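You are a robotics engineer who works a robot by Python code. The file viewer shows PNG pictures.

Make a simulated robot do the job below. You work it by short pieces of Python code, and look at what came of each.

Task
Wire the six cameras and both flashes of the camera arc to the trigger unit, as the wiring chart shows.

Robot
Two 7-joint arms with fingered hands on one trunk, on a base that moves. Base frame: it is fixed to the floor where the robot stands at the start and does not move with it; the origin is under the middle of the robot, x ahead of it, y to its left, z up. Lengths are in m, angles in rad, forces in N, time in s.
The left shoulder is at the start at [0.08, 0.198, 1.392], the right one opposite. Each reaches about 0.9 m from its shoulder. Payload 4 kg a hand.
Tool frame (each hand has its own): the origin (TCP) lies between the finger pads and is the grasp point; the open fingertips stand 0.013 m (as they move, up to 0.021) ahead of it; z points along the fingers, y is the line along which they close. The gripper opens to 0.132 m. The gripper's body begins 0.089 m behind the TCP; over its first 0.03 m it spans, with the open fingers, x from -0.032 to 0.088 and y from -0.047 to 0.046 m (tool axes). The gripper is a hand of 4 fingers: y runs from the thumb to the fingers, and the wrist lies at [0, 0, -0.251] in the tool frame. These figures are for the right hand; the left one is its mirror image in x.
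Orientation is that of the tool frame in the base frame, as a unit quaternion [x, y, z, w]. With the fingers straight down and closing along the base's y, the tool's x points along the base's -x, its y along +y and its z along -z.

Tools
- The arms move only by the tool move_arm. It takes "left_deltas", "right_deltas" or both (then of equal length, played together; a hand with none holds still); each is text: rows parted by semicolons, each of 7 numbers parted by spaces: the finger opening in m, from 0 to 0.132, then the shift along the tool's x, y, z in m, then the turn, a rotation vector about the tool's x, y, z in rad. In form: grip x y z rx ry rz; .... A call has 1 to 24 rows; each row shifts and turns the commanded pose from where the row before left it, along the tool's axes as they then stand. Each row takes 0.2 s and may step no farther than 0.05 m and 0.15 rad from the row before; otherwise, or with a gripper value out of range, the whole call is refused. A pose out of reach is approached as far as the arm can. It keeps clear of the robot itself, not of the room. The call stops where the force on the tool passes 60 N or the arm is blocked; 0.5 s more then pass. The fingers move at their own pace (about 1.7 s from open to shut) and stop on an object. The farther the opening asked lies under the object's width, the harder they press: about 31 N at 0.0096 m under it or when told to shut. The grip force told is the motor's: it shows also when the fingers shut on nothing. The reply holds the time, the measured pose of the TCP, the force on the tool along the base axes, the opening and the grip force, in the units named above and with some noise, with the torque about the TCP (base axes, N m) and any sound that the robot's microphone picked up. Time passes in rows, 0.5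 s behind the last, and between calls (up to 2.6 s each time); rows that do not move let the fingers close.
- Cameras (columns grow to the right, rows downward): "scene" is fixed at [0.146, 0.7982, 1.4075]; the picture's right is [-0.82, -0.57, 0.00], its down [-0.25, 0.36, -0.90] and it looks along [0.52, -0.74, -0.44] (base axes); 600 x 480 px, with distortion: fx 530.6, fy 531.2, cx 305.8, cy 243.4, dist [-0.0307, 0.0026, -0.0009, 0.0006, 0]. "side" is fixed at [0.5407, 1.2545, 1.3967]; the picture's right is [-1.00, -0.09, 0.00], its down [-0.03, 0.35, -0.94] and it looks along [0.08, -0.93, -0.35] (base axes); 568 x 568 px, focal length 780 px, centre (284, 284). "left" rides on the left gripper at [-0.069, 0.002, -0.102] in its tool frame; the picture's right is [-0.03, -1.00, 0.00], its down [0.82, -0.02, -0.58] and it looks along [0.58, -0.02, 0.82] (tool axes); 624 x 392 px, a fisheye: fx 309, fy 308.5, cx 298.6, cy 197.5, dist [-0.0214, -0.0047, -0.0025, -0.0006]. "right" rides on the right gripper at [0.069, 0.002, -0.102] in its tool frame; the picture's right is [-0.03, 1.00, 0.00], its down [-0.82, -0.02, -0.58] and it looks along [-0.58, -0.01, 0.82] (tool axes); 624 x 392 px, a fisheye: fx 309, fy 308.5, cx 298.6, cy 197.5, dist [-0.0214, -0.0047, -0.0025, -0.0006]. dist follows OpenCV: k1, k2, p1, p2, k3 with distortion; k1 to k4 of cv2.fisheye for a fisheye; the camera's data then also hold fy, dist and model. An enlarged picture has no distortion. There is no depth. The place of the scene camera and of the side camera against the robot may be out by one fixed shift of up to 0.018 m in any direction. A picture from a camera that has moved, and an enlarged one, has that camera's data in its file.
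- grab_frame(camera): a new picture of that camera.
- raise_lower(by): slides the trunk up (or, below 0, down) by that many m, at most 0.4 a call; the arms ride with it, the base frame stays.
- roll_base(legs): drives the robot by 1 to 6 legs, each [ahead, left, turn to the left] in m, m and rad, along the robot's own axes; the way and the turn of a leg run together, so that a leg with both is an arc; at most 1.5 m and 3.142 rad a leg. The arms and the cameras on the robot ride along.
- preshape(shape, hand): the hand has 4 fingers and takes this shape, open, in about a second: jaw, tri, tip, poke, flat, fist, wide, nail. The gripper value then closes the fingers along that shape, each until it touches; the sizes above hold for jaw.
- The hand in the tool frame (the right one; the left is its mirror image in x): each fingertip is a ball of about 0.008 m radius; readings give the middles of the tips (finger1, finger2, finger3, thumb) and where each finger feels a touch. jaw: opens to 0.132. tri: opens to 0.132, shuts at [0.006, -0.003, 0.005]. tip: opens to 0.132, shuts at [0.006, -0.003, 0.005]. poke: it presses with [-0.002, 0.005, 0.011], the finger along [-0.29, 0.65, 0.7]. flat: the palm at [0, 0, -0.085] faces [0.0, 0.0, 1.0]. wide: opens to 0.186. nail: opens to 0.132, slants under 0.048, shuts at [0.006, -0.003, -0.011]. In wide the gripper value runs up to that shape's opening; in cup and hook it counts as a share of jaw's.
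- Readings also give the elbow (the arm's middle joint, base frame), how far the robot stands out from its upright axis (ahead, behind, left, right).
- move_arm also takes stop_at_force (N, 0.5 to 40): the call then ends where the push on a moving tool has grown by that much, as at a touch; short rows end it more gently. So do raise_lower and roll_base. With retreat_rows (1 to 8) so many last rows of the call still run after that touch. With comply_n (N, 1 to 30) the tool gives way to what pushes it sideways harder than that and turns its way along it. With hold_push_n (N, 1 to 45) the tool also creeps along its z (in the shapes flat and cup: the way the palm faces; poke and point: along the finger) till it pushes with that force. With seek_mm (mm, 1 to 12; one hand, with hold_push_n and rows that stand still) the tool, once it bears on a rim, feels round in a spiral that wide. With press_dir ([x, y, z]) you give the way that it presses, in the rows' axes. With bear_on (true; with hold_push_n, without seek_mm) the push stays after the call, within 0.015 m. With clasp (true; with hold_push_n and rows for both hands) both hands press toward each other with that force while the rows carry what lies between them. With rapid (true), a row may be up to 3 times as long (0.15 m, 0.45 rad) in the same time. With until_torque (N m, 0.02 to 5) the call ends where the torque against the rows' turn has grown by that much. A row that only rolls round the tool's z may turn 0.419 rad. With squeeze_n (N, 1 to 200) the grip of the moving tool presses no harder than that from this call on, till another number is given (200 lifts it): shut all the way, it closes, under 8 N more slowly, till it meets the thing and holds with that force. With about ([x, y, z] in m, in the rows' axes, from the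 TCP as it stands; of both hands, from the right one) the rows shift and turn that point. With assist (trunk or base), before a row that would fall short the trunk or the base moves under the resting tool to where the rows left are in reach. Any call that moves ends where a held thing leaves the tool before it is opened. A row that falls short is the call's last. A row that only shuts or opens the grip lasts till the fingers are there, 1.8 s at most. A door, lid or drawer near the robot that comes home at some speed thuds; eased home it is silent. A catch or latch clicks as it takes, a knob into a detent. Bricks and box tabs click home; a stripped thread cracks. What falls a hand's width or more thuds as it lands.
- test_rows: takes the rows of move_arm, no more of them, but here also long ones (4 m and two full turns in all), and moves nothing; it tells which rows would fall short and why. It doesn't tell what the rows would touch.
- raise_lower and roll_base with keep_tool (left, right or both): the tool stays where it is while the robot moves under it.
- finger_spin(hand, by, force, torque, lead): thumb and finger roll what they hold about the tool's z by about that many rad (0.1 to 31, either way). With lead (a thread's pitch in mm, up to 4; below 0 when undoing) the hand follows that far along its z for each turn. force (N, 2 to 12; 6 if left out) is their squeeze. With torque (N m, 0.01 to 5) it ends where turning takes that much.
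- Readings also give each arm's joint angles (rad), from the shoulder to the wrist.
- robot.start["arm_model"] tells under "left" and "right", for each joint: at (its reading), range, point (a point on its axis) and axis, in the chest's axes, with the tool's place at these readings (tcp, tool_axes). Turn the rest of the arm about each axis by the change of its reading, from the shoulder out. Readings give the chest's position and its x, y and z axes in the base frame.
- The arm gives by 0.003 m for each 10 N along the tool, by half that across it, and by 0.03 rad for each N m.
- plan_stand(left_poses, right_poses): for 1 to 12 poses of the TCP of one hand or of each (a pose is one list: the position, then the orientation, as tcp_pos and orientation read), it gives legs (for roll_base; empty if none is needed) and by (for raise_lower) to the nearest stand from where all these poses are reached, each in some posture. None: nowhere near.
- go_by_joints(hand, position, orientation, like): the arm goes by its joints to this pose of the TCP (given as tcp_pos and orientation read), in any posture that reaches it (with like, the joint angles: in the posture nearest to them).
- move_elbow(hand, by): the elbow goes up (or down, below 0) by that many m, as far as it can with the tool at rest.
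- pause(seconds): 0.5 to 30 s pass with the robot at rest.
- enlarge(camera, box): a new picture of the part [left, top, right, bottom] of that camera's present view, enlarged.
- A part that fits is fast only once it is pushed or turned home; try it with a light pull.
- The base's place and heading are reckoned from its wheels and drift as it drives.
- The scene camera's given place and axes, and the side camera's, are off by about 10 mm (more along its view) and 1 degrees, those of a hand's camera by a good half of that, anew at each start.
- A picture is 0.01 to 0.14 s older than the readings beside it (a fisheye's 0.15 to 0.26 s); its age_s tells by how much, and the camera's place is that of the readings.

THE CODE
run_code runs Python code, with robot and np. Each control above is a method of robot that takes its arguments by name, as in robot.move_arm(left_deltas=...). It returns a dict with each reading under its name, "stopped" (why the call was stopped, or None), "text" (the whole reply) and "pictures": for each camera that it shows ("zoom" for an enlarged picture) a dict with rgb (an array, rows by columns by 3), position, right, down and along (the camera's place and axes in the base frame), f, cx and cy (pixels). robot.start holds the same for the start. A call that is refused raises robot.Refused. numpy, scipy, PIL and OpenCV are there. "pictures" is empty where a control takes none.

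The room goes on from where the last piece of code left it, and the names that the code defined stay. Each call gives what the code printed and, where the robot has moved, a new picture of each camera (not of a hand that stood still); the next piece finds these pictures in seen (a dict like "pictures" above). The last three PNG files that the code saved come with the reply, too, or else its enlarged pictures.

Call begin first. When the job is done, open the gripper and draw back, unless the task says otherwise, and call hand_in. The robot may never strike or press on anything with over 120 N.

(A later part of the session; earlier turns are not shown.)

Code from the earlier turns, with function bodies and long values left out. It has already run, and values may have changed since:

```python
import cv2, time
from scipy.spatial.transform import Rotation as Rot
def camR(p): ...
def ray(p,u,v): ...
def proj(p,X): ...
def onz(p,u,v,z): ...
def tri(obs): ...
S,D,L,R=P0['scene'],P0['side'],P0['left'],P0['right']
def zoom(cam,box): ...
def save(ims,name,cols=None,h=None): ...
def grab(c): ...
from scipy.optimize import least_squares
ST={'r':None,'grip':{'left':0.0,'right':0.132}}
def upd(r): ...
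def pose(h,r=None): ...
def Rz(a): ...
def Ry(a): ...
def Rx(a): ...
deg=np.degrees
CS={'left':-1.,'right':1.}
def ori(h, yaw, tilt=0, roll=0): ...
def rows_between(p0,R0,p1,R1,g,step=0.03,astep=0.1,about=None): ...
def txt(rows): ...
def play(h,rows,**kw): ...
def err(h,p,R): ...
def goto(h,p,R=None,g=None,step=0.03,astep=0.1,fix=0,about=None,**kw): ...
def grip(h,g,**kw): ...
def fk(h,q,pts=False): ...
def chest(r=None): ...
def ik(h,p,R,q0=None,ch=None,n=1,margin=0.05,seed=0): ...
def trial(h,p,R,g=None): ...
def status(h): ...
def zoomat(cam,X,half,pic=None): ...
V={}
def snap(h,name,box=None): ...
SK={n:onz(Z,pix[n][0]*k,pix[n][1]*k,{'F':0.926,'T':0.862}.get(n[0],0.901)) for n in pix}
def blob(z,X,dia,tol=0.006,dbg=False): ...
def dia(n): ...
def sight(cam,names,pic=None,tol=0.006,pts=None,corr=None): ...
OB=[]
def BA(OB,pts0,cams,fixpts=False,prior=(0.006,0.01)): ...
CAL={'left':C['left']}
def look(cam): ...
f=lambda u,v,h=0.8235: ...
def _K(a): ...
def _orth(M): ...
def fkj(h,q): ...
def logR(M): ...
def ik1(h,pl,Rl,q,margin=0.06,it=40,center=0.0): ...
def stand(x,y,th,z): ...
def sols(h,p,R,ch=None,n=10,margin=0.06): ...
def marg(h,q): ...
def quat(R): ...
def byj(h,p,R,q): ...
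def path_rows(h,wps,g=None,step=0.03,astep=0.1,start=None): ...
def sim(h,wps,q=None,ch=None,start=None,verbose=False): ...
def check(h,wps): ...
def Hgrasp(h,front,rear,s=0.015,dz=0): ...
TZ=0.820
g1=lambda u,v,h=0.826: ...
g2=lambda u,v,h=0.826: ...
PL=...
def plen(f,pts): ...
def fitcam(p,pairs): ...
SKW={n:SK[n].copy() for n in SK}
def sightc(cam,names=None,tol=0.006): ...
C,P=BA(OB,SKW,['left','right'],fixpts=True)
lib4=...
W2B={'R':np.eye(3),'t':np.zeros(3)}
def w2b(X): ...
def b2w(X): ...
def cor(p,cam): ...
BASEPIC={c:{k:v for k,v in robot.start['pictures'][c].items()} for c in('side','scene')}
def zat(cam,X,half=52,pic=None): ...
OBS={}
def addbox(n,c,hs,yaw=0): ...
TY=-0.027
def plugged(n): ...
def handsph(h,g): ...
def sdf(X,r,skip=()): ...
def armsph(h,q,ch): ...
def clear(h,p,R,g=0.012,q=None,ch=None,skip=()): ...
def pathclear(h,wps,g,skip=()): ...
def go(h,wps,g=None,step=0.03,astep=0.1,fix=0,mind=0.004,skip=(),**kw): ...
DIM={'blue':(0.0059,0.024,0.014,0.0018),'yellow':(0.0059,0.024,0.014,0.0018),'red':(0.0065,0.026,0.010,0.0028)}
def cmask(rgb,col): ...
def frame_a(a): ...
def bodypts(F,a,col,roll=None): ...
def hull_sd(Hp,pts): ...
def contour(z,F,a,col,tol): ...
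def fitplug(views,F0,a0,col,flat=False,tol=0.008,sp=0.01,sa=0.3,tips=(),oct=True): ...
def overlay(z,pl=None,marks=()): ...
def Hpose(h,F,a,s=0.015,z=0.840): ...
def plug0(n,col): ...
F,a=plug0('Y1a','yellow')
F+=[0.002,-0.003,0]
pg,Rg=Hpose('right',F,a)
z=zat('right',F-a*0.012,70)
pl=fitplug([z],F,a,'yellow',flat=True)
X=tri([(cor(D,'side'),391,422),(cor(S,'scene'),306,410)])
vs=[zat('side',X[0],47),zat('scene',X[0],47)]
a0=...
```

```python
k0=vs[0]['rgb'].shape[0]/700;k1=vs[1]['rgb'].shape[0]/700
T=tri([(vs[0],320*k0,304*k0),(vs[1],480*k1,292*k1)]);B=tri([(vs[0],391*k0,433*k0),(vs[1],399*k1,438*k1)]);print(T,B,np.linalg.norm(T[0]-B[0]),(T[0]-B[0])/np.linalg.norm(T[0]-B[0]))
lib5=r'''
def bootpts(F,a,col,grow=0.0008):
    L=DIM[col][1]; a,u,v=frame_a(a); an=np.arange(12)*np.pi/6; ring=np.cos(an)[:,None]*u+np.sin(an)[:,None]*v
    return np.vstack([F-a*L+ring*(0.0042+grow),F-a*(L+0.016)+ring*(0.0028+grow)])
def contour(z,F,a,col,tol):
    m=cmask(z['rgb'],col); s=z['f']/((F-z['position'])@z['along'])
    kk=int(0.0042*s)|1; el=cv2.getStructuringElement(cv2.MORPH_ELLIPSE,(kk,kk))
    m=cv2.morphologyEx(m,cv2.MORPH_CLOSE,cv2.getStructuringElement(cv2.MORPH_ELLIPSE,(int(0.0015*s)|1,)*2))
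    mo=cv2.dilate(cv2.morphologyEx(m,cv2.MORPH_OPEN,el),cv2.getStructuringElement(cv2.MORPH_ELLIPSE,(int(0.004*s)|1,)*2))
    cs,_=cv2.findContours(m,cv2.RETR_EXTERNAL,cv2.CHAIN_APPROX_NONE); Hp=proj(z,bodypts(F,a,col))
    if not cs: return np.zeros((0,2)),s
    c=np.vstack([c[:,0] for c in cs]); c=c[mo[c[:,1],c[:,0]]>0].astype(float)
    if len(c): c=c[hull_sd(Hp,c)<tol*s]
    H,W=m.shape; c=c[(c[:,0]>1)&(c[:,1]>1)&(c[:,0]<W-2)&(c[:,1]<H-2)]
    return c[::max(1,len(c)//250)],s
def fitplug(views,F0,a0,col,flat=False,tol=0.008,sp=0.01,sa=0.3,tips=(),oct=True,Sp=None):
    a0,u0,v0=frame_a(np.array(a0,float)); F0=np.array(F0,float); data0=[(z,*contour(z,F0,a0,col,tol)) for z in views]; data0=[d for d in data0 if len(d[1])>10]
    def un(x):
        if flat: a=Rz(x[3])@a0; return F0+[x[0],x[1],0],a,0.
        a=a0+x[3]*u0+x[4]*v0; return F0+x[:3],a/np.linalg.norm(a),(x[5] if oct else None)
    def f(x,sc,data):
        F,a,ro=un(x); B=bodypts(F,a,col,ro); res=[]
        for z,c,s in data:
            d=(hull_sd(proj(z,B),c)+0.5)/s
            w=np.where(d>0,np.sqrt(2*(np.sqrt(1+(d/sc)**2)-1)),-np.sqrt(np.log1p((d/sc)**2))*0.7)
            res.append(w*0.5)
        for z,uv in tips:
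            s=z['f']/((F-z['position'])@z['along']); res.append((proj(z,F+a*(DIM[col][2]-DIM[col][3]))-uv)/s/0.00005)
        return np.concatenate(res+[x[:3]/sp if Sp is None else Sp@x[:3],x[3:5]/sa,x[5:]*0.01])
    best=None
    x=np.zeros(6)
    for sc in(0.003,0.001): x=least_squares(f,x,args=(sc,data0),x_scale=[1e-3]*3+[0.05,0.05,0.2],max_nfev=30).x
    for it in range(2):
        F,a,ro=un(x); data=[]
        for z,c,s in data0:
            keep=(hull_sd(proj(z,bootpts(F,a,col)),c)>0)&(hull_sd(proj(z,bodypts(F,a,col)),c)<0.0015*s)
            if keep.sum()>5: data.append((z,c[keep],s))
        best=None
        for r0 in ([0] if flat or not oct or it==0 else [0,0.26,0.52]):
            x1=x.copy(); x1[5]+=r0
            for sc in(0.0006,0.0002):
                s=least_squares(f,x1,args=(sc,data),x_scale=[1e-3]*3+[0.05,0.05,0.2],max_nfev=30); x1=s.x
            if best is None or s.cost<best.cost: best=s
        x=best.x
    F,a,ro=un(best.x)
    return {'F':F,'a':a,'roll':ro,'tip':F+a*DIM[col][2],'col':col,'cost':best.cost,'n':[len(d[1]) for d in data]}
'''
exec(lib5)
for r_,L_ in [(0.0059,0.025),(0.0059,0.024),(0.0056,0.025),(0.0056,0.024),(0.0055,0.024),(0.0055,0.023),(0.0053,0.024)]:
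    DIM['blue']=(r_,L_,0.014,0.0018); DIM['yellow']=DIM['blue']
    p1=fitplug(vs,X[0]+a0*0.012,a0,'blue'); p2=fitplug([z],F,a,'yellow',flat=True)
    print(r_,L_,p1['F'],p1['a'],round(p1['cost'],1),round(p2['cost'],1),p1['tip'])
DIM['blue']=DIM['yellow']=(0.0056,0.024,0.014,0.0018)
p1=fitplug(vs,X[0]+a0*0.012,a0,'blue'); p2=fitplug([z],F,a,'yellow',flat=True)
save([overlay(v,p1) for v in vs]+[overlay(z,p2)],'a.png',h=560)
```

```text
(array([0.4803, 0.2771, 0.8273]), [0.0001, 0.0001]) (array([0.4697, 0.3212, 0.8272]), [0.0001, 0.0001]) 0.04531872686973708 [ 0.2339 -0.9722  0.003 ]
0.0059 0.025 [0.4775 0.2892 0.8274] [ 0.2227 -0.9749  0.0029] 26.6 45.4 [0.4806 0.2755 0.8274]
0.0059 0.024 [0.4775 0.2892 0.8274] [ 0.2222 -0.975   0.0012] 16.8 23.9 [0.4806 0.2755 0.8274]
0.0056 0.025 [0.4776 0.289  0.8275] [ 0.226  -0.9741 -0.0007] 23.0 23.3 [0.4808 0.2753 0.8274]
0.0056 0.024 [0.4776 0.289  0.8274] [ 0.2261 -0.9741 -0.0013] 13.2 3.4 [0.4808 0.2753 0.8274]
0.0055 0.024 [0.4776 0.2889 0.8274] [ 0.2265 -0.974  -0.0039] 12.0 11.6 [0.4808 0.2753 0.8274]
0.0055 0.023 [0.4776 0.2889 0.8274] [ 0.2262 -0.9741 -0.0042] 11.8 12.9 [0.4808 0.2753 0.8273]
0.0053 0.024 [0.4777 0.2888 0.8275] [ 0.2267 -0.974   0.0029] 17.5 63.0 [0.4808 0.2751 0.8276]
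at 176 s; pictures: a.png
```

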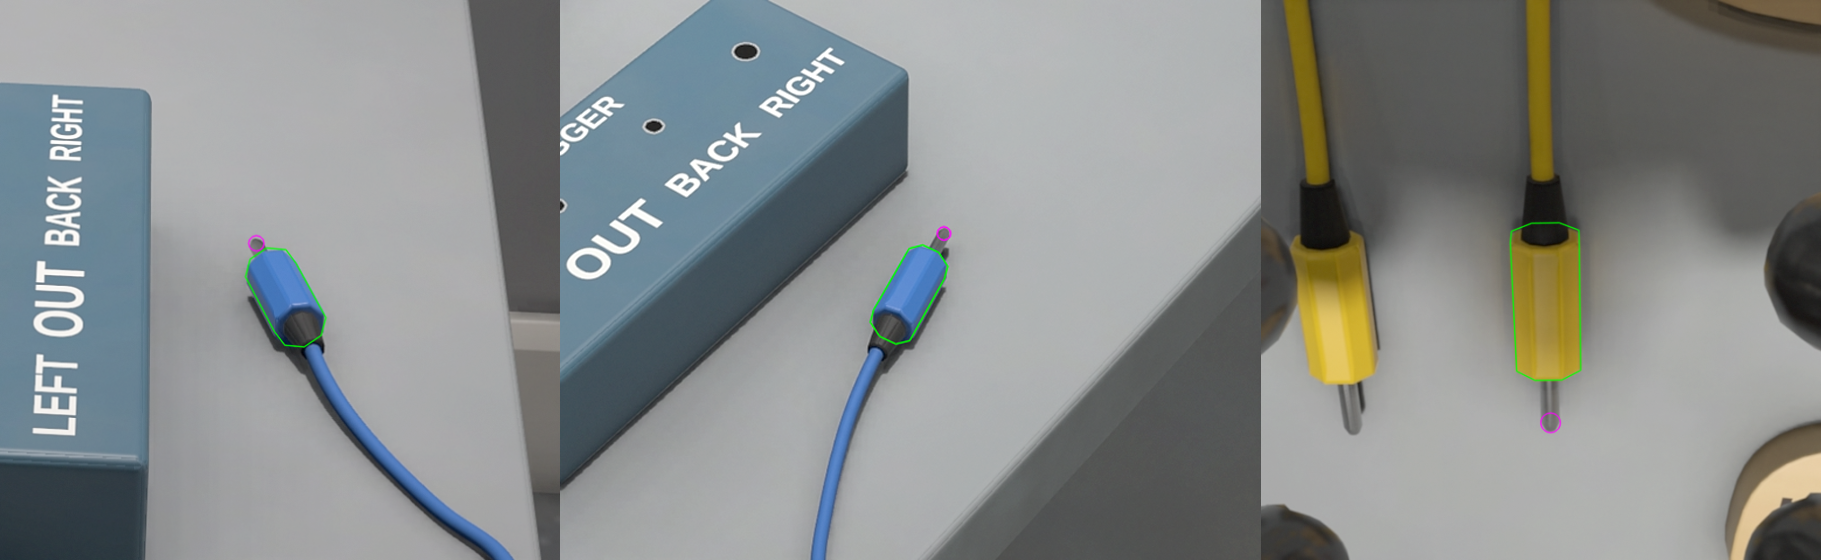

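```python
TZ=0.8215; DIM['blue']=DIM['yellow']=(0.00555,0.024,0.0138,0.0018)
def hand(h):
    r=ST['r']; print(h,'w',r[h+'_gripper_width'],'f',r[h+'_finger_force'],'tips',np.array(r[h+'_fingertips'])[1:3].round(4).tolist(),'touch',r.get(h+'_touch'),'F',r.get(h+'_mean force',r[h+'_wrist_force']))
def pick(h,pl,s=0.015,gopen=0.02,sq=12,lift=0.03):
    pg,Rg=Hpose(h,pl['F'],pl['a'],s,0.843)
    grip(h,gopen); go(h,[(pg+[0,0,0.02],Rg),(pg,Rg)],step=0.012,fix=2,mind=-0.003); print('at',pose(h)[0],'want',pg)
    play(h,[[gopen,0,0,0,0,0,0]]*11,hold_push_n=5); print('down',pose(h)[0],ST['r'][h+'_wrist_force'])
    assert pose(h)[0][2]<0.838 and ST['r'][h+'_wrist_force'][2]>2
    play(h,[[0.0,0,0,0,0,0,0]]*5,hold_push_n=5,squeeze_n=sq); hand(h)
    play(h,[[0.0,0,0,-0.006,0,0,0]]*int(lift/0.006)); hand(h)
def inhand(h,col,guess=None,extra=(),show=True,sa=0.3):
    p,R=pose(h); s=CS[h]
    Ft,at=guess or (np.array([-s*0.033,0,0.008]),np.array([-s,0,0.]))
    F=p+R@Ft; a=R@at; z=zat(h,F-0.003*a,52); vs=[z]+[zat(c,F,47 if c=='side' else 50) for c in extra]
    pl=fitplug(vs,F,a,col,sp=0.004,sa=sa); pl['Ft']=R.T@(pl['F']-p); pl['at']=R.T@pl['a']; pl['vs']=vs
    print('in hand F',pl['Ft'],'a',pl['at'],'cost',round(pl['cost'],1),pl['n'])
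    return pl
pl=fitplug([z],F,a,'yellow',flat=True)
pick('right',pl)
robot.pause(seconds=0.5); ph=inhand('right','yellow')
p0,R0=pose('right')
go('right',[([0.475,-0.43,0.95],R0),([0.49,-0.36,1.03],R0)],step=0.012)
save([overlay(ph['vs'][0],ph),zat('side',[0.48,-0.36,0.92],100)],'a.png')
```

```text
at [ 0.4697 -0.4537  0.8422] want [ 0.4701 -0.4522  0.843 ]
down [ 0.4702 -0.4534  0.8344] [1.2, 0.2, 4.5]
right w 0.0007 f 11.5 tips [[-0.0183, 0.0099, 0.0049], [-0.0177, -0.0113, 0.0054]] touch [None, [-0.0186, 0.0049, 0.0063], [-0.0179, -0.0073, 0.0067], None] F [-1.12, 0.23, 5.57]
right w 0.0002 f 9.2 tips [[-0.0183, 0.0105, 0.0059], [-0.0184, -0.0109, 0.0067]] touch [None, [-0.0174, 0.0047, 0.0072], [-0.0172, -0.0056, 0.0074], None] F [0.4, -0.7, 0.1]
in hand F [-0.0262  0.0008  0.0043] a [-0.9459 -0.0213  0.3236] cost 53.0 [247]
at 191 s; pictures: scene, right, side, a.png
```

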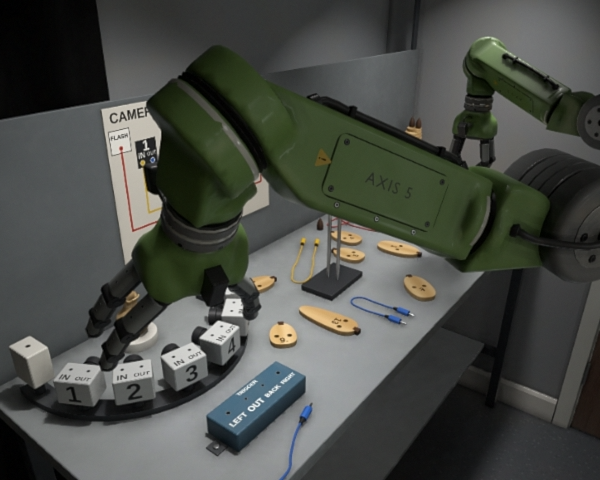

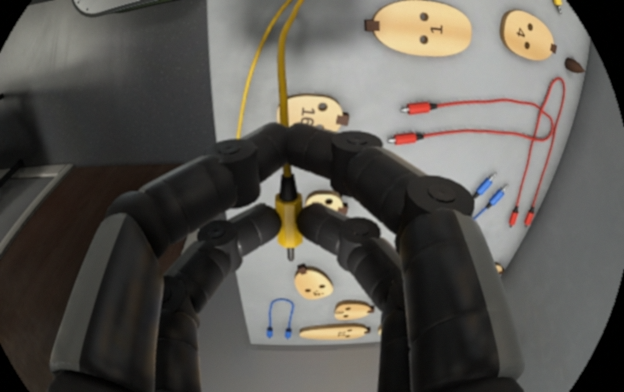

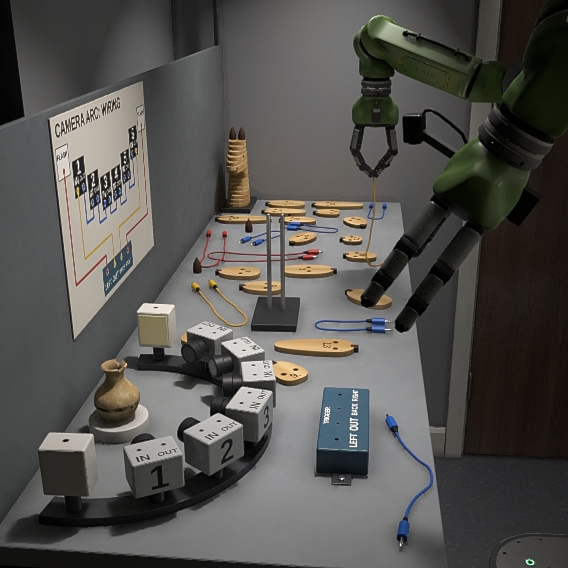

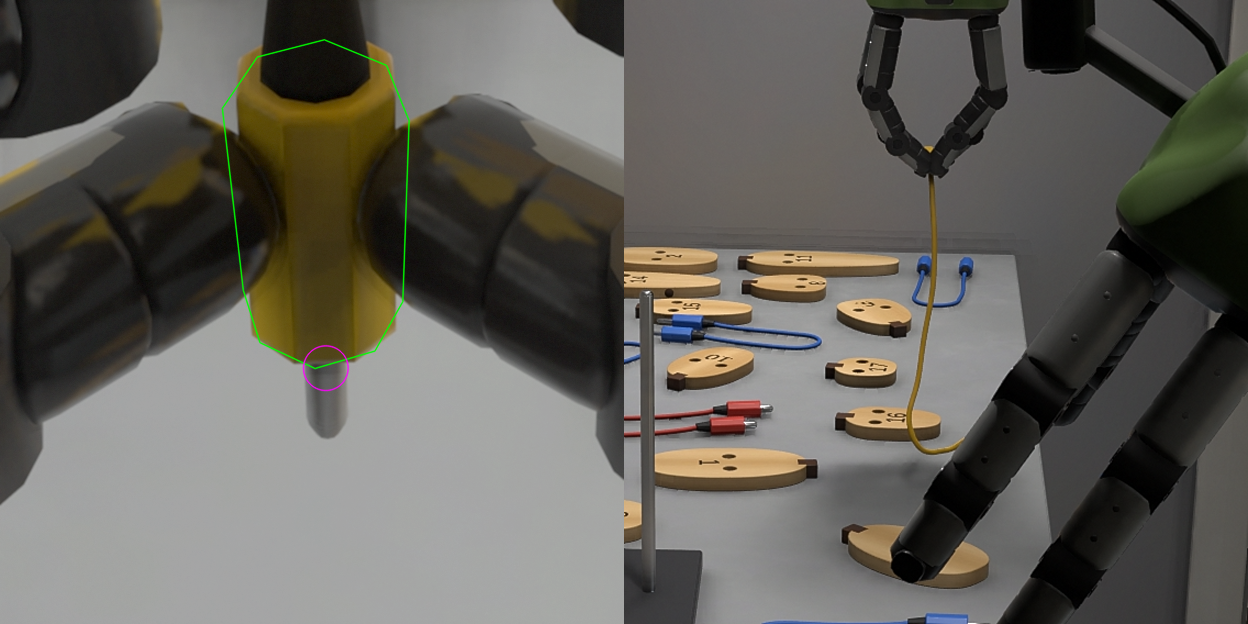

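```python
wps=[([0.50,-0.42,1.12],ori('right',60,20)),([0.50,-0.45,1.22],ori('right',30,45)),([0.49,-0.45,1.32],ori('right',15,65))]
print(sim('right',wps,verbose=True)[:2])
go('right',wps,step=0.01,astep=0.06); upd(robot.pause(seconds=2)); hand('right'); status('right')
save([zat('side',[0.5,-0.42,1.08],170),zat('right',pose('right')[0]+pose('right')[1]@[-0.03,0,0.005],70)],'a.png')
```

```text
0.0 [ 0.67  0.17  1.57  0.24  1.51 -2.68  1.14]
   0.0 [ 0.91  0.02  1.57  0.63  1.84 -2.51  1.56]
   0.0 [ 1.03 -0.08  1.43  1.16  1.87 -2.2   1.73]
(np.float64(0.0), np.float64(0.11))
right w 0.0 f 11.9 tips [[-0.0188, 0.0048, 0.0042], [-0.0175, -0.0057, 0.0039]] touch None F [-0.17, 0.17, 0.0]
right p [0.4906, -0.4511, 1.3203] q [1.031, -0.211, 1.681, 0.935, 1.817, -2.128, 1.597] F [0.0, -0.2, 0.2] w 0.0 11.9 elbow [0.1531, -0.3117, 1.2257] chest [0.0023, -0.0004, 1.3701]
at 202 s; pictures: scene, right, side, a.png
```

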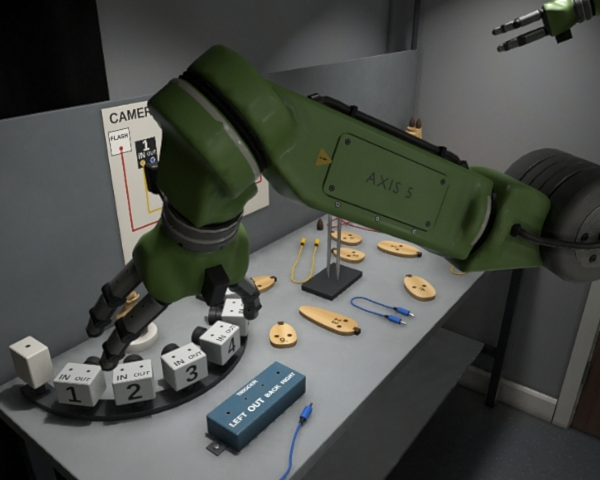

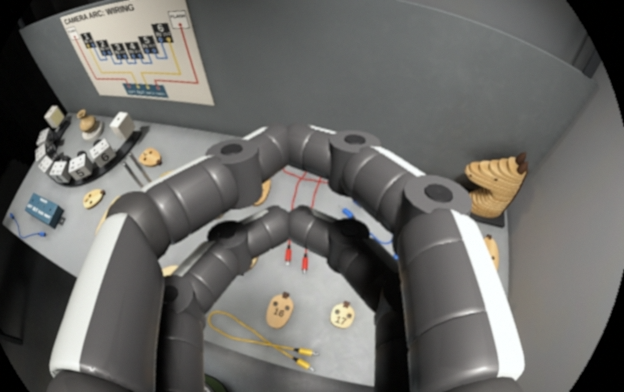

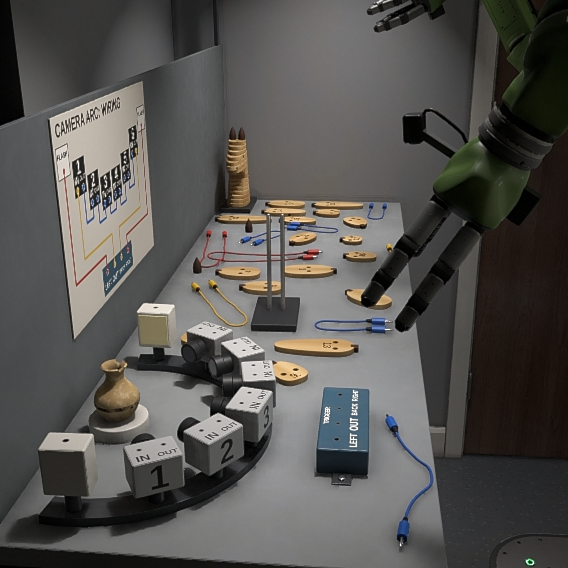

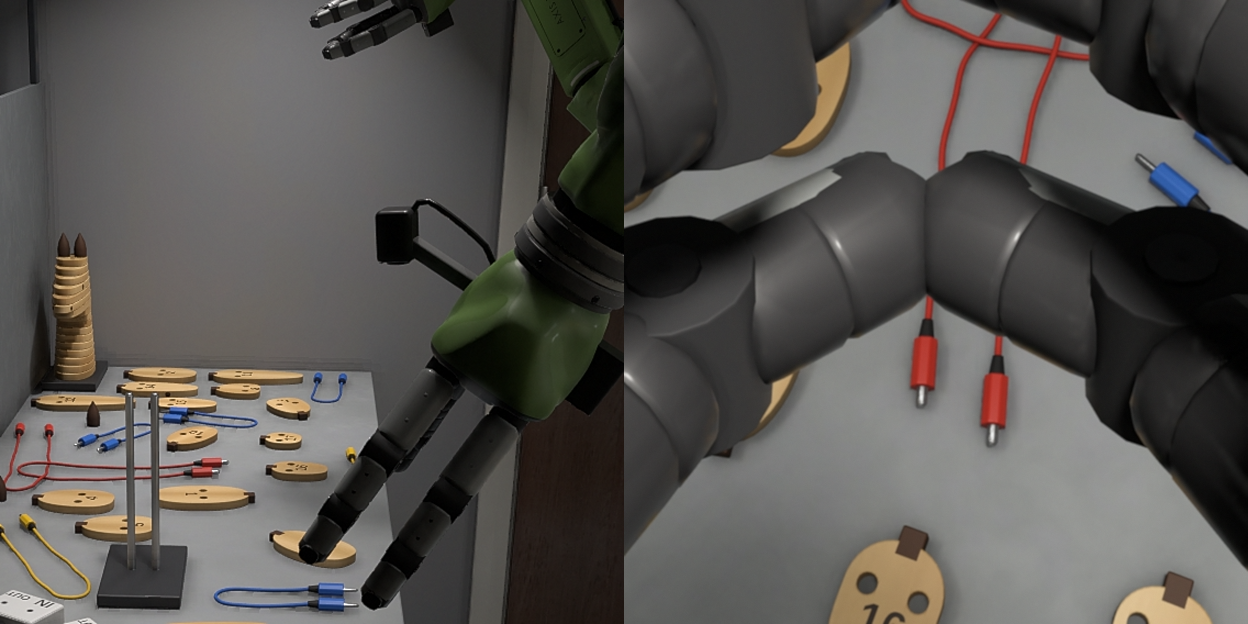

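```python
go('right',[([0.50,-0.43,1.12],ori('right',60,20)),([0.47,-0.43,0.96],ori('right',90,10))],g=0.06); robot.pause(seconds=0.5)
V['y']=zat('right',[0.45,-0.43,0.826],130); save([V['y']],'a.png',h=900)
```

```text
at 206 s; pictures: scene, right, side, a.png
```

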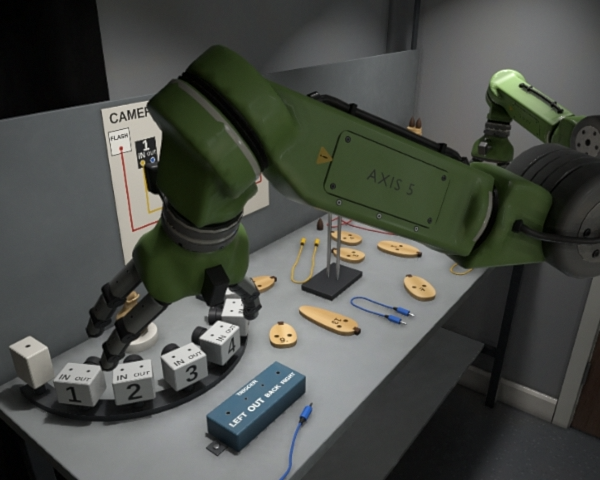

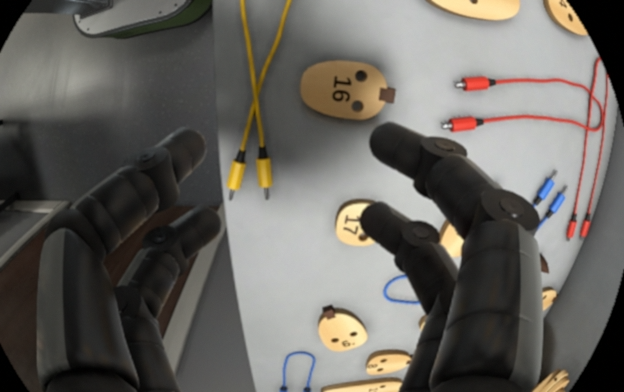

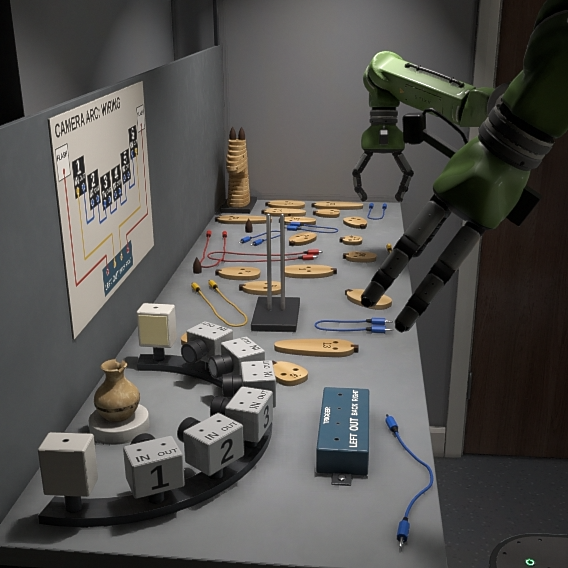

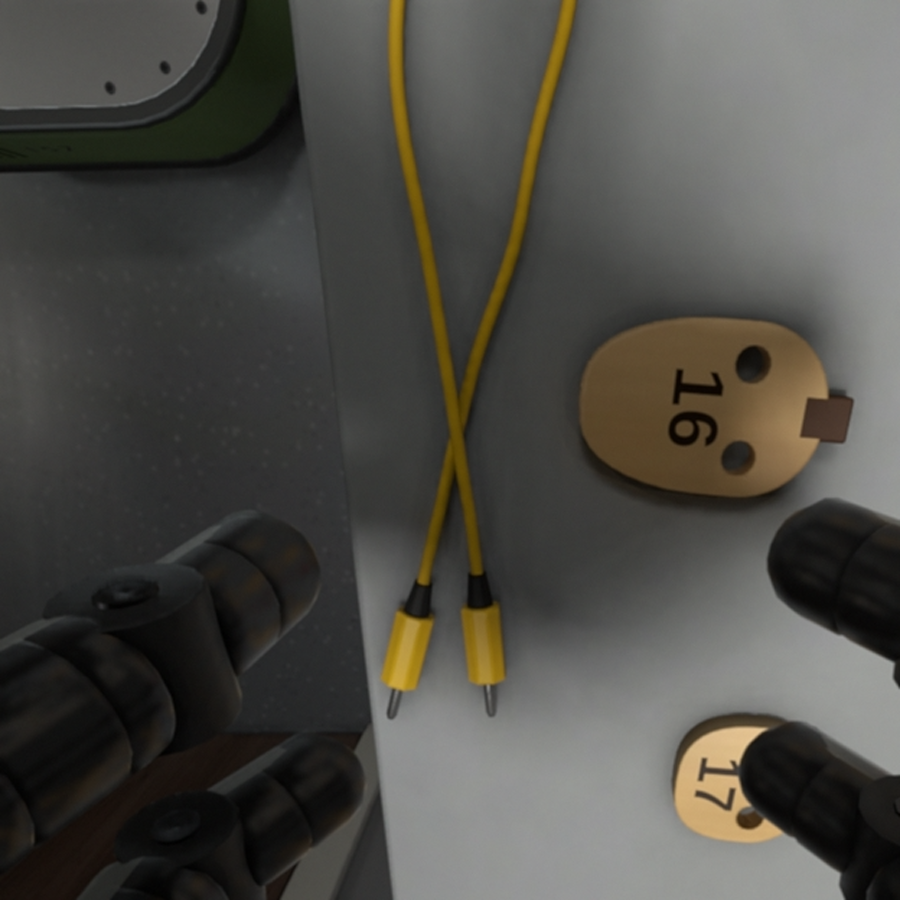

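```python
def findplug(cam,F,a,col,half=70,tol=0.012):
    z=zat(cam,F-a*0.012,half); pl=fitplug([z],F,a,col,flat=True,tol=tol,sp=0.03,sa=1); pl=fitplug([z],pl['F'],pl['a'],col,flat=True); pl['z']=z
    print('plug',pl['F'],round(deg(np.arctan2(-pl['a'][1],-pl['a'][0])),1),'cost',round(pl['cost'],1),pl['n']); return pl
F=np.array([0.476,0.532,TZ+0.00555]); a=np.array([0.15,1,0]); a/=np.linalg.norm(a)
pg,Rg=Hpose('left',F,a)
go('left',[(pg+[0,0,0.15],ori('left',-70,10)),(pg+[0,0,0.07],Rg)],g=0.05); robot.pause(seconds=0.5)
pl=findplug('left',F,a,'blue')
upd(robot.preshape(shape='nail',hand='left')); grip('left',0.022)
pg,Rg=Hpose('left',pl['F'],pl['a'],0.014,0.829)
goto('left',pg+[0,0,0.02],Rg); goto('left',pg,Rg,fix=2); print(pose('left')[0],pg)
play('left',[[0.022,0,0,0,0,0,0]]*14,hold_push_n=3); print('down',pose('left')[0],ST['r']['left_wrist_force']); hand('left')
i0=zat('side',pl['F'],47)
play('left',[[0.0,0,0,0,0,0,0]]*8,hold_push_n=3,squeeze_n=5); hand('left'); print(pose('left')[0])
i1=zat('side',pl['F'],47)
play('left',[[0.0,0,0,-0.008,0,0,0]]*3); hand('left')
i2=zat('side',pl['F']+[0,0,0.02],47); i3=zat('left',pl['F']+[0,0,0.024],52)
save([i0,i1,i2,i3],'a.png',cols=2,h=560)
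```

```text
plug [0.4751 0.5353 0.8271] -100.6 cost 15.6 [368]
[0.4688 0.5044 0.8287] [0.4693 0.5038 0.829 ]
down [0.4688 0.505  0.8167] [-0.6, -0.5, 4.2]
left w 0.0225 f 0.1 tips [[0.0188, 0.0193, -0.011], [0.0184, -0.0189, -0.0105]] touch [None, None, [0.0181, -0.0177, -0.0033], [-0.0176, -0.0193, -0.0033]] F [0.1, -0.01, 0.79]
left w 0.0022 f 4.6 tips [[0.0178, 0.0117, -0.0115], [0.0183, -0.0115, -0.0099]] touch [[-0.0185, 0.006, -0.0035], [0.0178, 0.0053, -0.0107], [0.0169, -0.0045, -0.0103], None] F [-0.05, -0.02, 3.75]
[0.4703 0.5045 0.8177]
left w 0.0022 f 4.9 tips [[0.0178, 0.0117, -0.0115], [0.0183, -0.0115, -0.0099]] touch [None, [0.0192, 0.0055, -0.0108], [0.0189, -0.0055, -0.0115], None] F [1.3, -0.1, 0.0]
at 222 s; pictures: scene, left, side, a.png
```

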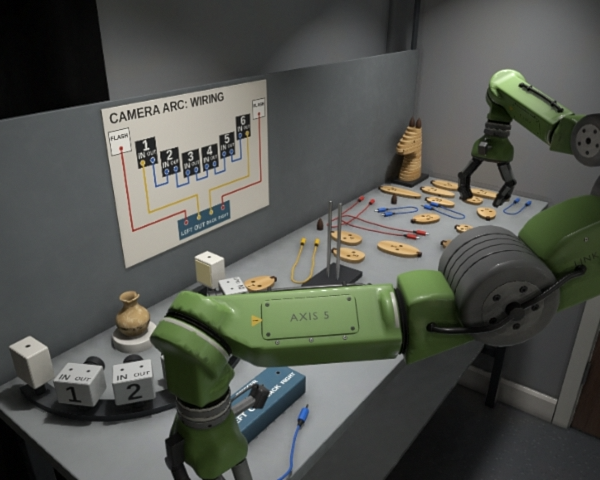

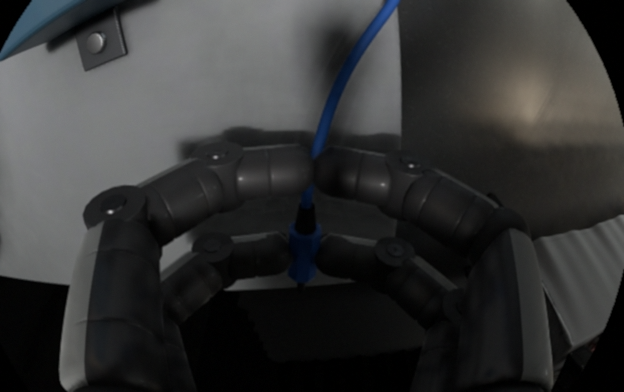

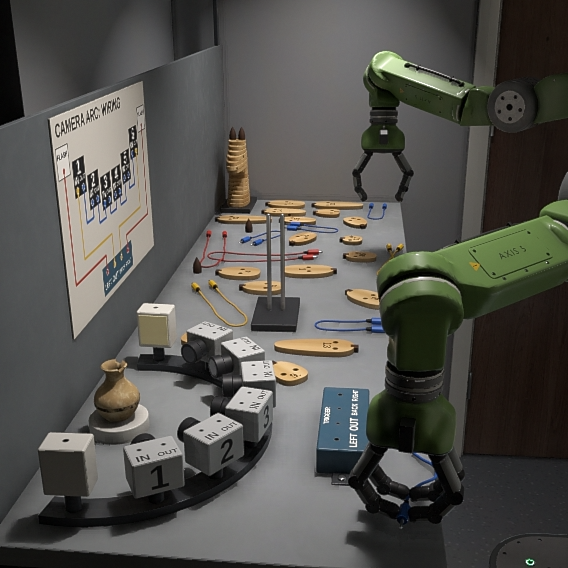

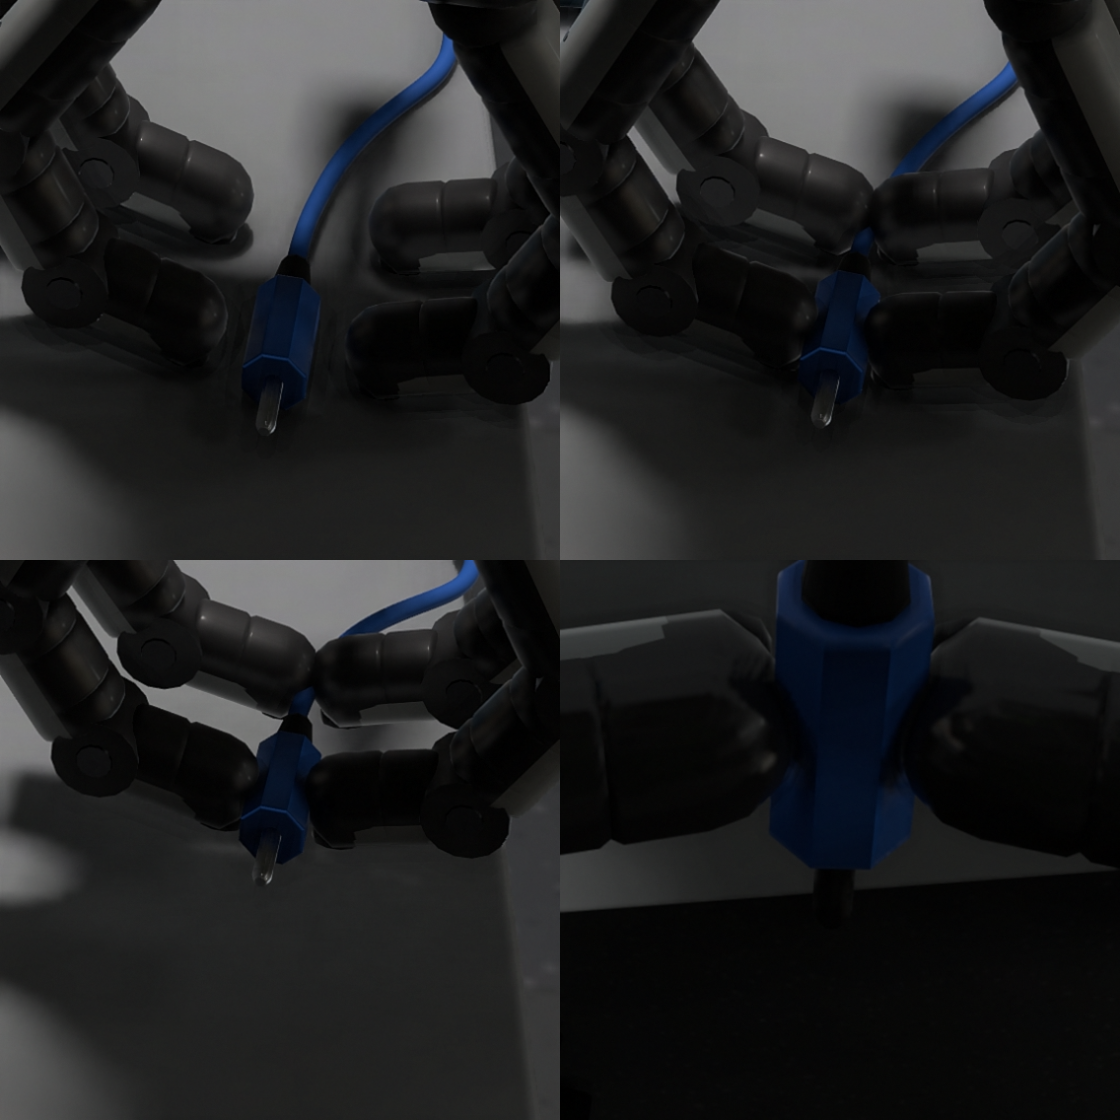

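```python
lib6=r'''
SHAPE={'left':'jaw','right':'jaw'}
def handsph(h,g,shape=None):
    shape=shape or SHAPE[h]; s=CS[h]; S=[]; t=max(0.0075+g/2,0.0118); d=t-0.0118
    if shape=='nail' and g<=0.048: ch=[(t,-0.011),(t+0.0235,-0.014),(0.048+0.6*d,-0.045),(0.035,-0.085)]
    else: ch=[(t,0.005),(0.030+0.95*d if d<0.02 else 0.049+0.45*(d-0.02),-0.009-0.12*d if d<0.02 else -0.013),(0.043+0.65*d if d<0.02 else 0.056+0.05*d,-0.042),(0.035,-0.085)]
    for c in(-0.018,0.018):
        for sy in(-1,1):
            for (y0,z0),(y1,z1),m in zip(ch[:-1],ch[1:],(4,4,5)):
                for f in np.arange(m)/m: S.append([s*c,sy*(y0+(y1-y0)*f),z0+(z1-z0)*f,0.0078])
    for c in(-0.016,0.016):
        for y in(-0.031,0,0.031):
            for z in(-0.103,-0.122): S.append([s*c,y,z,0.017])
    for z in(-0.106,-0.115,-0.124): S.append([-s*0.039,0,z,0.01])
    S+=[[s*0.073,0,-0.112,0.019],[s*0.05,0,-0.115,0.012],[0,0,-0.15,0.031],[0,0,-0.18,0.033],[0,0,-0.21,0.042],[0,0,-0.25,0.05]]
    return np.array(S)
def inspose(h,n,yaw,tilt,shape='jaw',hp=0.015):
    R=ori(h,yaw,tilt); pin=np.array([-CS[h]*0.018,0,0.005 if shape=='jaw' else -0.010])
    return SK[n]+[0,0,hp]-R@pin,R
def scan(n,have,shape,tilts,yaws,h='left'):
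    sv=dict(OBS)
    for m in have: plugged(m)
    for t in tilts:
        out=[]
        for y in yaws:
            p,R=inspose(h,n,y,t,shape); S=handsph(h,0.017,shape).copy(); S[:,:3]=S[:,:3]@R.T+p
            own='trig' if n[0]=='T' else ('fl'+n if n[0]=='F' else 'cam'+n[0])
            c=sdf(S[:,:3],S[:,3],skip=(own,)); out.append(f"{y}:{c[0]*1000:.0f}")
        print(n,shape,t,' '.join(out))
    OBS.clear(); OBS.update(sv)
'''
exec(lib6); SHAPE['left']='nail'
cams=[i+j for i in '123456' for j in 'IO']
scan('6O',[c for c in cams if c!='6O'],'jaw',[90,70,55,45],range(60,131,10))
scan('1I',[c for c in cams if c!='1I'],'jaw',[90,70,55,45],range(-60,-131,-10))
scan('FR',cams,'jaw',[90,70,55],range(10,101,10)); scan('FR',cams,'nail',[90],range(10,101,10))
scan('FL',cams,'jaw',[90,70,55],range(-10,-101,-10)); scan('FL',cams,'nail',[90],range(-10,-101,-10))
scan('4I',[c for c in cams if c!='4I'],'jaw',[90,70,55,45],range(-45,16,5)); scan('4I',[c for c in cams if c!='4I'],'nail',[90],range(-45,16,5))
scan('2O',['1O','2I'],'jaw',[90,70,55],range(-40,31,10)); scan('2O',['1O','2I'],'nail',[90],range(-40,31,10))
scan('2I',['1O'],'jaw',[90,70],range(-70,31,10)); scan('2I',['1O'],'nail',[90],range(-70,31,10))
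```

```text
6O jaw 90 60:-43 70:-47 80:-11 90:-4 100:-12 110:-15 120:-26 130:-62
6O jaw 70 60:-52 70:-52 80:-21 90:-0 100:-3 110:-4 120:-15 130:-47
6O jaw 55 60:-6 70:-5 80:-1 90:1 100:-1 110:-1 120:-1 130:-24
6O jaw 45 60:-7 70:-3 80:-1 90:-0 100:-2 110:-5 120:-5 130:-4
1I jaw 90 -60:-7 -70:-4 -80:-2 -90:-2 -100:-8 -110:-15 -120:-15 -130:-15
1I jaw 70 -60:-7 -70:-4 -80:-2 -90:1 -100:-2 -110:-4 -120:-4 -130:-9
1I jaw 55 -60:-8 -70:-4 -80:-2 -90:1 -100:-1 -110:-1 -120:-1 -130:-14
1I jaw 45 -60:-8 -70:-4 -80:-2 -90:0 -100:-2 -110:-5 -120:-6 -130:-5
FR jaw 90 10:-6 20:-5 30:-6 40:-46 50:-51 60:-22 70:19 80:36 90:27 100:-17
FR jaw 70 10:14 20:11 30:-4 40:-35 50:-40 60:-23 70:16 80:36 90:28 100:-13
FR jaw 55 10:28 20:24 30:22 40:22 50:19 60:28 70:33 80:34 90:29 100:-6
FR nail 90 10:-9 20:-5 30:-6 40:-44 50:-63 60:-26 70:16 80:27 90:25 100:-14
FL jaw 90 -10:-5 -20:-7 -30:0 -40:6 -50:16 -60:24 -70:30 -80:35 -90:31 -100:17
FL jaw 70 -10:15 -20:12 -30:10 -40:13 -50:19 -60:26 -70:31 -80:36 -90:31 -100:18
FL jaw 55 -10:30 -20:25 -30:22 -40:22 -50:24 -60:28 -70:32 -80:34 -90:30 -100:20
FL nail 90 -10:-6 -20:-6 -30:-1 -40:4 -50:8 -60:16 -70:22 -80:26 -90:26 -100:19
4I jaw 90 -45:-8 -40:-12 -35:-10 -30:-7 -25:-7 -20:-3 -15:-0 -10:-1 -5:-2 0:-4 5:-6 10:-7 15:-8
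4I jaw 70 -45:-6 -40:-9 -35:-9 -30:-6 -25:-6 -20:-4 -15:-0 -10:-1 -5:-3 0:-4 5:-6 10:-6 15:-8
4I jaw 55 -45:-4 -40:-7 -35:-8 -30:-8 -25:-4 -20:-3 -15:-1 -10:-1 -5:-3 0:-5 5:-6 10:-7 15:-9
4I jaw 45 -45:-5 -40:-5 -35:-6 -30:-7 -25:-6 -20:-2 -15:-0 -10:-2 -5:-4 0:-5 5:-6 10:-8 15:-10
4I nail 90 -45:-1 -40:-5 -35:-8 -30:-9 -25:-13 -20:-9 -15:-8 -10:-8 -5:-5 0:-6 5:-8 10:-11 15:-13
2O jaw 90 -40:-7 -30:-3 -20:-2 -10:1 0:4 10:7 20:7 30:7
2O jaw 70 -40:-7 -30:-4 -20:-2 -10:1 0:4 10:4 20:6 30:8
2O jaw 55 -40:-8 -30:-4 -20:-2 -10:1 0:-0 10:-1 20:-1 30:-0
2O nail 90 -40:-12 -30:-8 -20:-3 -10:1 0:5 10:7 20:7 30:2
2I jaw 90 -70:-3 -60:2 -50:7 -40:9 -30:12 -20:16 -10:11 0:8 10:7 20:7 30:2
2I jaw 70 -70:-3 -60:2 -50:7 -40:13 -30:16 -20:17 -10:16 0:16 10:15 20:15 30:15
2I nail 90 -70:-11 -60:-6 -50:-3 -40:2 -30:7 -20:9 -10:9 0:7 10:7 20:3 30:0
at 222 s; pictures: none, as the robot has not moved
```

```python
ims=[]
for sq in [12,25]:
    play('left',[[0.0,0,0,0,0,0,0]]*4,squeeze_n=sq); hand('left'); upd(robot.pause(seconds=8)); hand('left')
    ims.append(zat('side',pl['F']+[0,0,0.02],47))
play('left',[[0.0,0,0,0,0,0,0]]*2,squeeze_n=8)
p0,R0=pose('left'); goto('left',[p0[0],p0[1],0.8195],R0,step=0.008); grip('left',0.022); goto('left',[p0[0],p0[1],0.90],R0)
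upd(robot.preshape(shape='jaw',hand='left')); SHAPE['left']='jaw'; grip('left',0.05)
save(ims,'a.png')
```

```text
left w 0.0014 f 11.6 tips [[0.0182, 0.0114, -0.0114], [0.0183, -0.0106, -0.0119]] touch [None, [0.0181, 0.006, -0.0113], [0.0177, -0.0048, -0.0116], None] F [0.3, 0.1, -0.28]
left w 0.0014 f 12.3 tips [[0.0182, 0.0114, -0.0114], [0.0183, -0.0106, -0.0119]] touch [None, [0.0177, 0.0064, -0.0117], [0.0181, -0.0047, -0.0123], None] F [-0.06, -0.02, -0.14]
left w 0.0005 f 24.7 tips [[0.0182, 0.0114, -0.0114], [0.0178, -0.01, -0.0117]] touch [None, [0.0177, 0.0059, -0.0118], [0.0178, -0.0058, -0.0112], None] F [-0.3, -0.04, 0.07]
left w 0.0004 f 24.9 tips [[0.0182, 0.0114, -0.0114], [0.0178, -0.01, -0.0117]] touch [None, [0.0174, 0.0058, -0.0111], [0.0178, -0.0061, -0.0116], None] F [0.01, -0.17, -0.13]
at 248 s; pictures: scene, left, side, a.png
```

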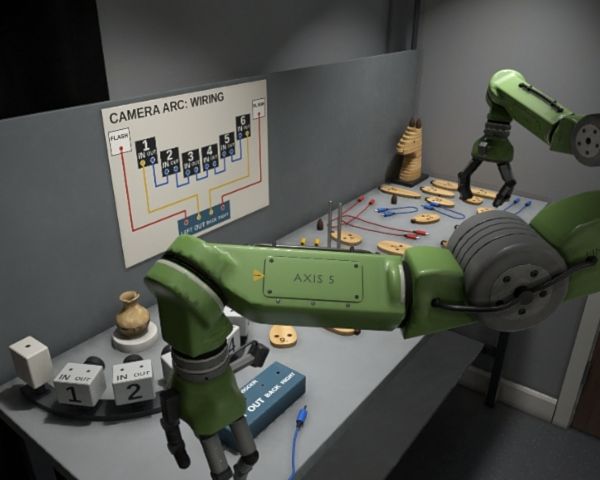

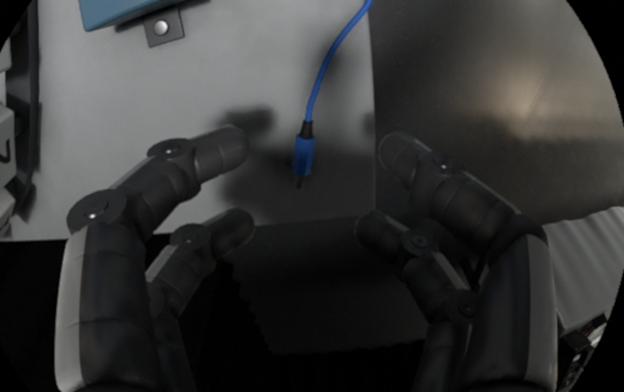

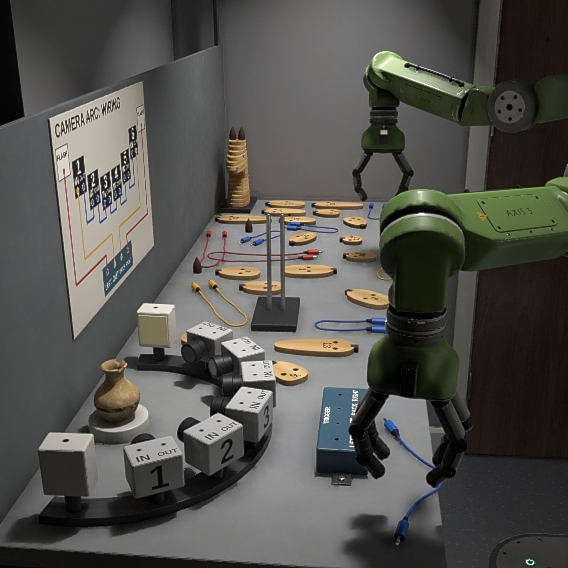

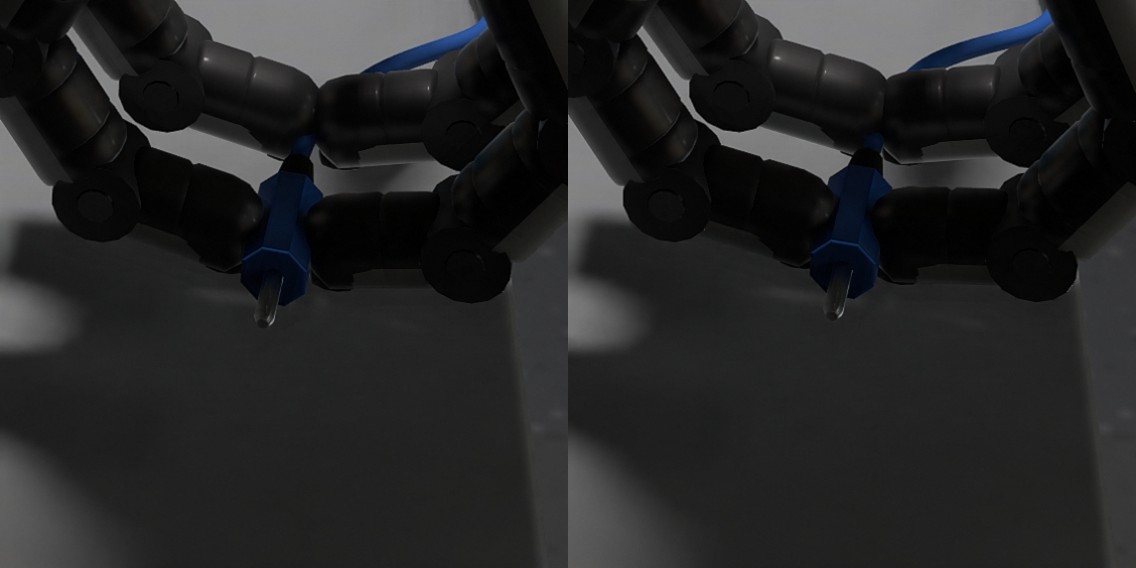

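```python
k=624/900; z=V['y']
def from2(z,front,rear,col,k=1):
    h=TZ+DIM[col][0]; F=onz(z,front[0]*k,front[1]*k,h); B=onz(z,rear[0]*k,rear[1]*k,h); return F,(F-B)/np.linalg.norm(F-B)
F,a=from2(z,(488,680),(481,606),'yellow',k); F2,a2=from2(z,(398,686),(418,615),'yellow',k); print(F,a,F2,a2)
pg,Rg=Hpose('right',F,a)
go('right',[(pg+[0,0,0.06],Rg)],g=0.045); robot.pause(seconds=0.5)
pl=findplug('right',F,a,'yellow',tol=0.005); i0=overlay(pl['z'],pl)
pg,Rg=Hpose('right',pl['F'],pl['a'],0.012,0.850)
grip('right',0.005); goto('right',pg,Rg,fix=2); print(pose('right')[0],pg)
goto('right',pg-[0,0,0.013],Rg,step=0.001,stop_at_force=1.5); hand('right'); print(pose('right')[0])
save([i0,zat('right',pl['F'],70)],'a.png')
```

```text
[ 0.4459 -0.4826  0.8271] [ 0.0194 -0.9998  0.    ] [ 0.4173 -0.484   0.8271] [-0.3522 -0.9359  0.    ]
plug [ 0.4461 -0.4833  0.8271] 91.5 cost 3.8 [382]
[ 0.4435 -0.4525  0.8489] [ 0.4453 -0.4533  0.85  ]
STOPPED stopped in row 13 (right hand): the force on the tool changed by as much as was asked; the commanded pose now lies on the row's line, as far along as the tool got
right w 0.0046 f 0.0 tips [[-0.0177, 0.0104, 0.0049], [-0.0184, -0.0093, 0.0056]] touch [None, None, [-0.0179, -0.0054, 0.0113], None] F [-1.2, 1.0, 1.8]
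[ 0.4454 -0.4521  0.8374]
at 256 s; pictures: scene, right, side, a.png
```

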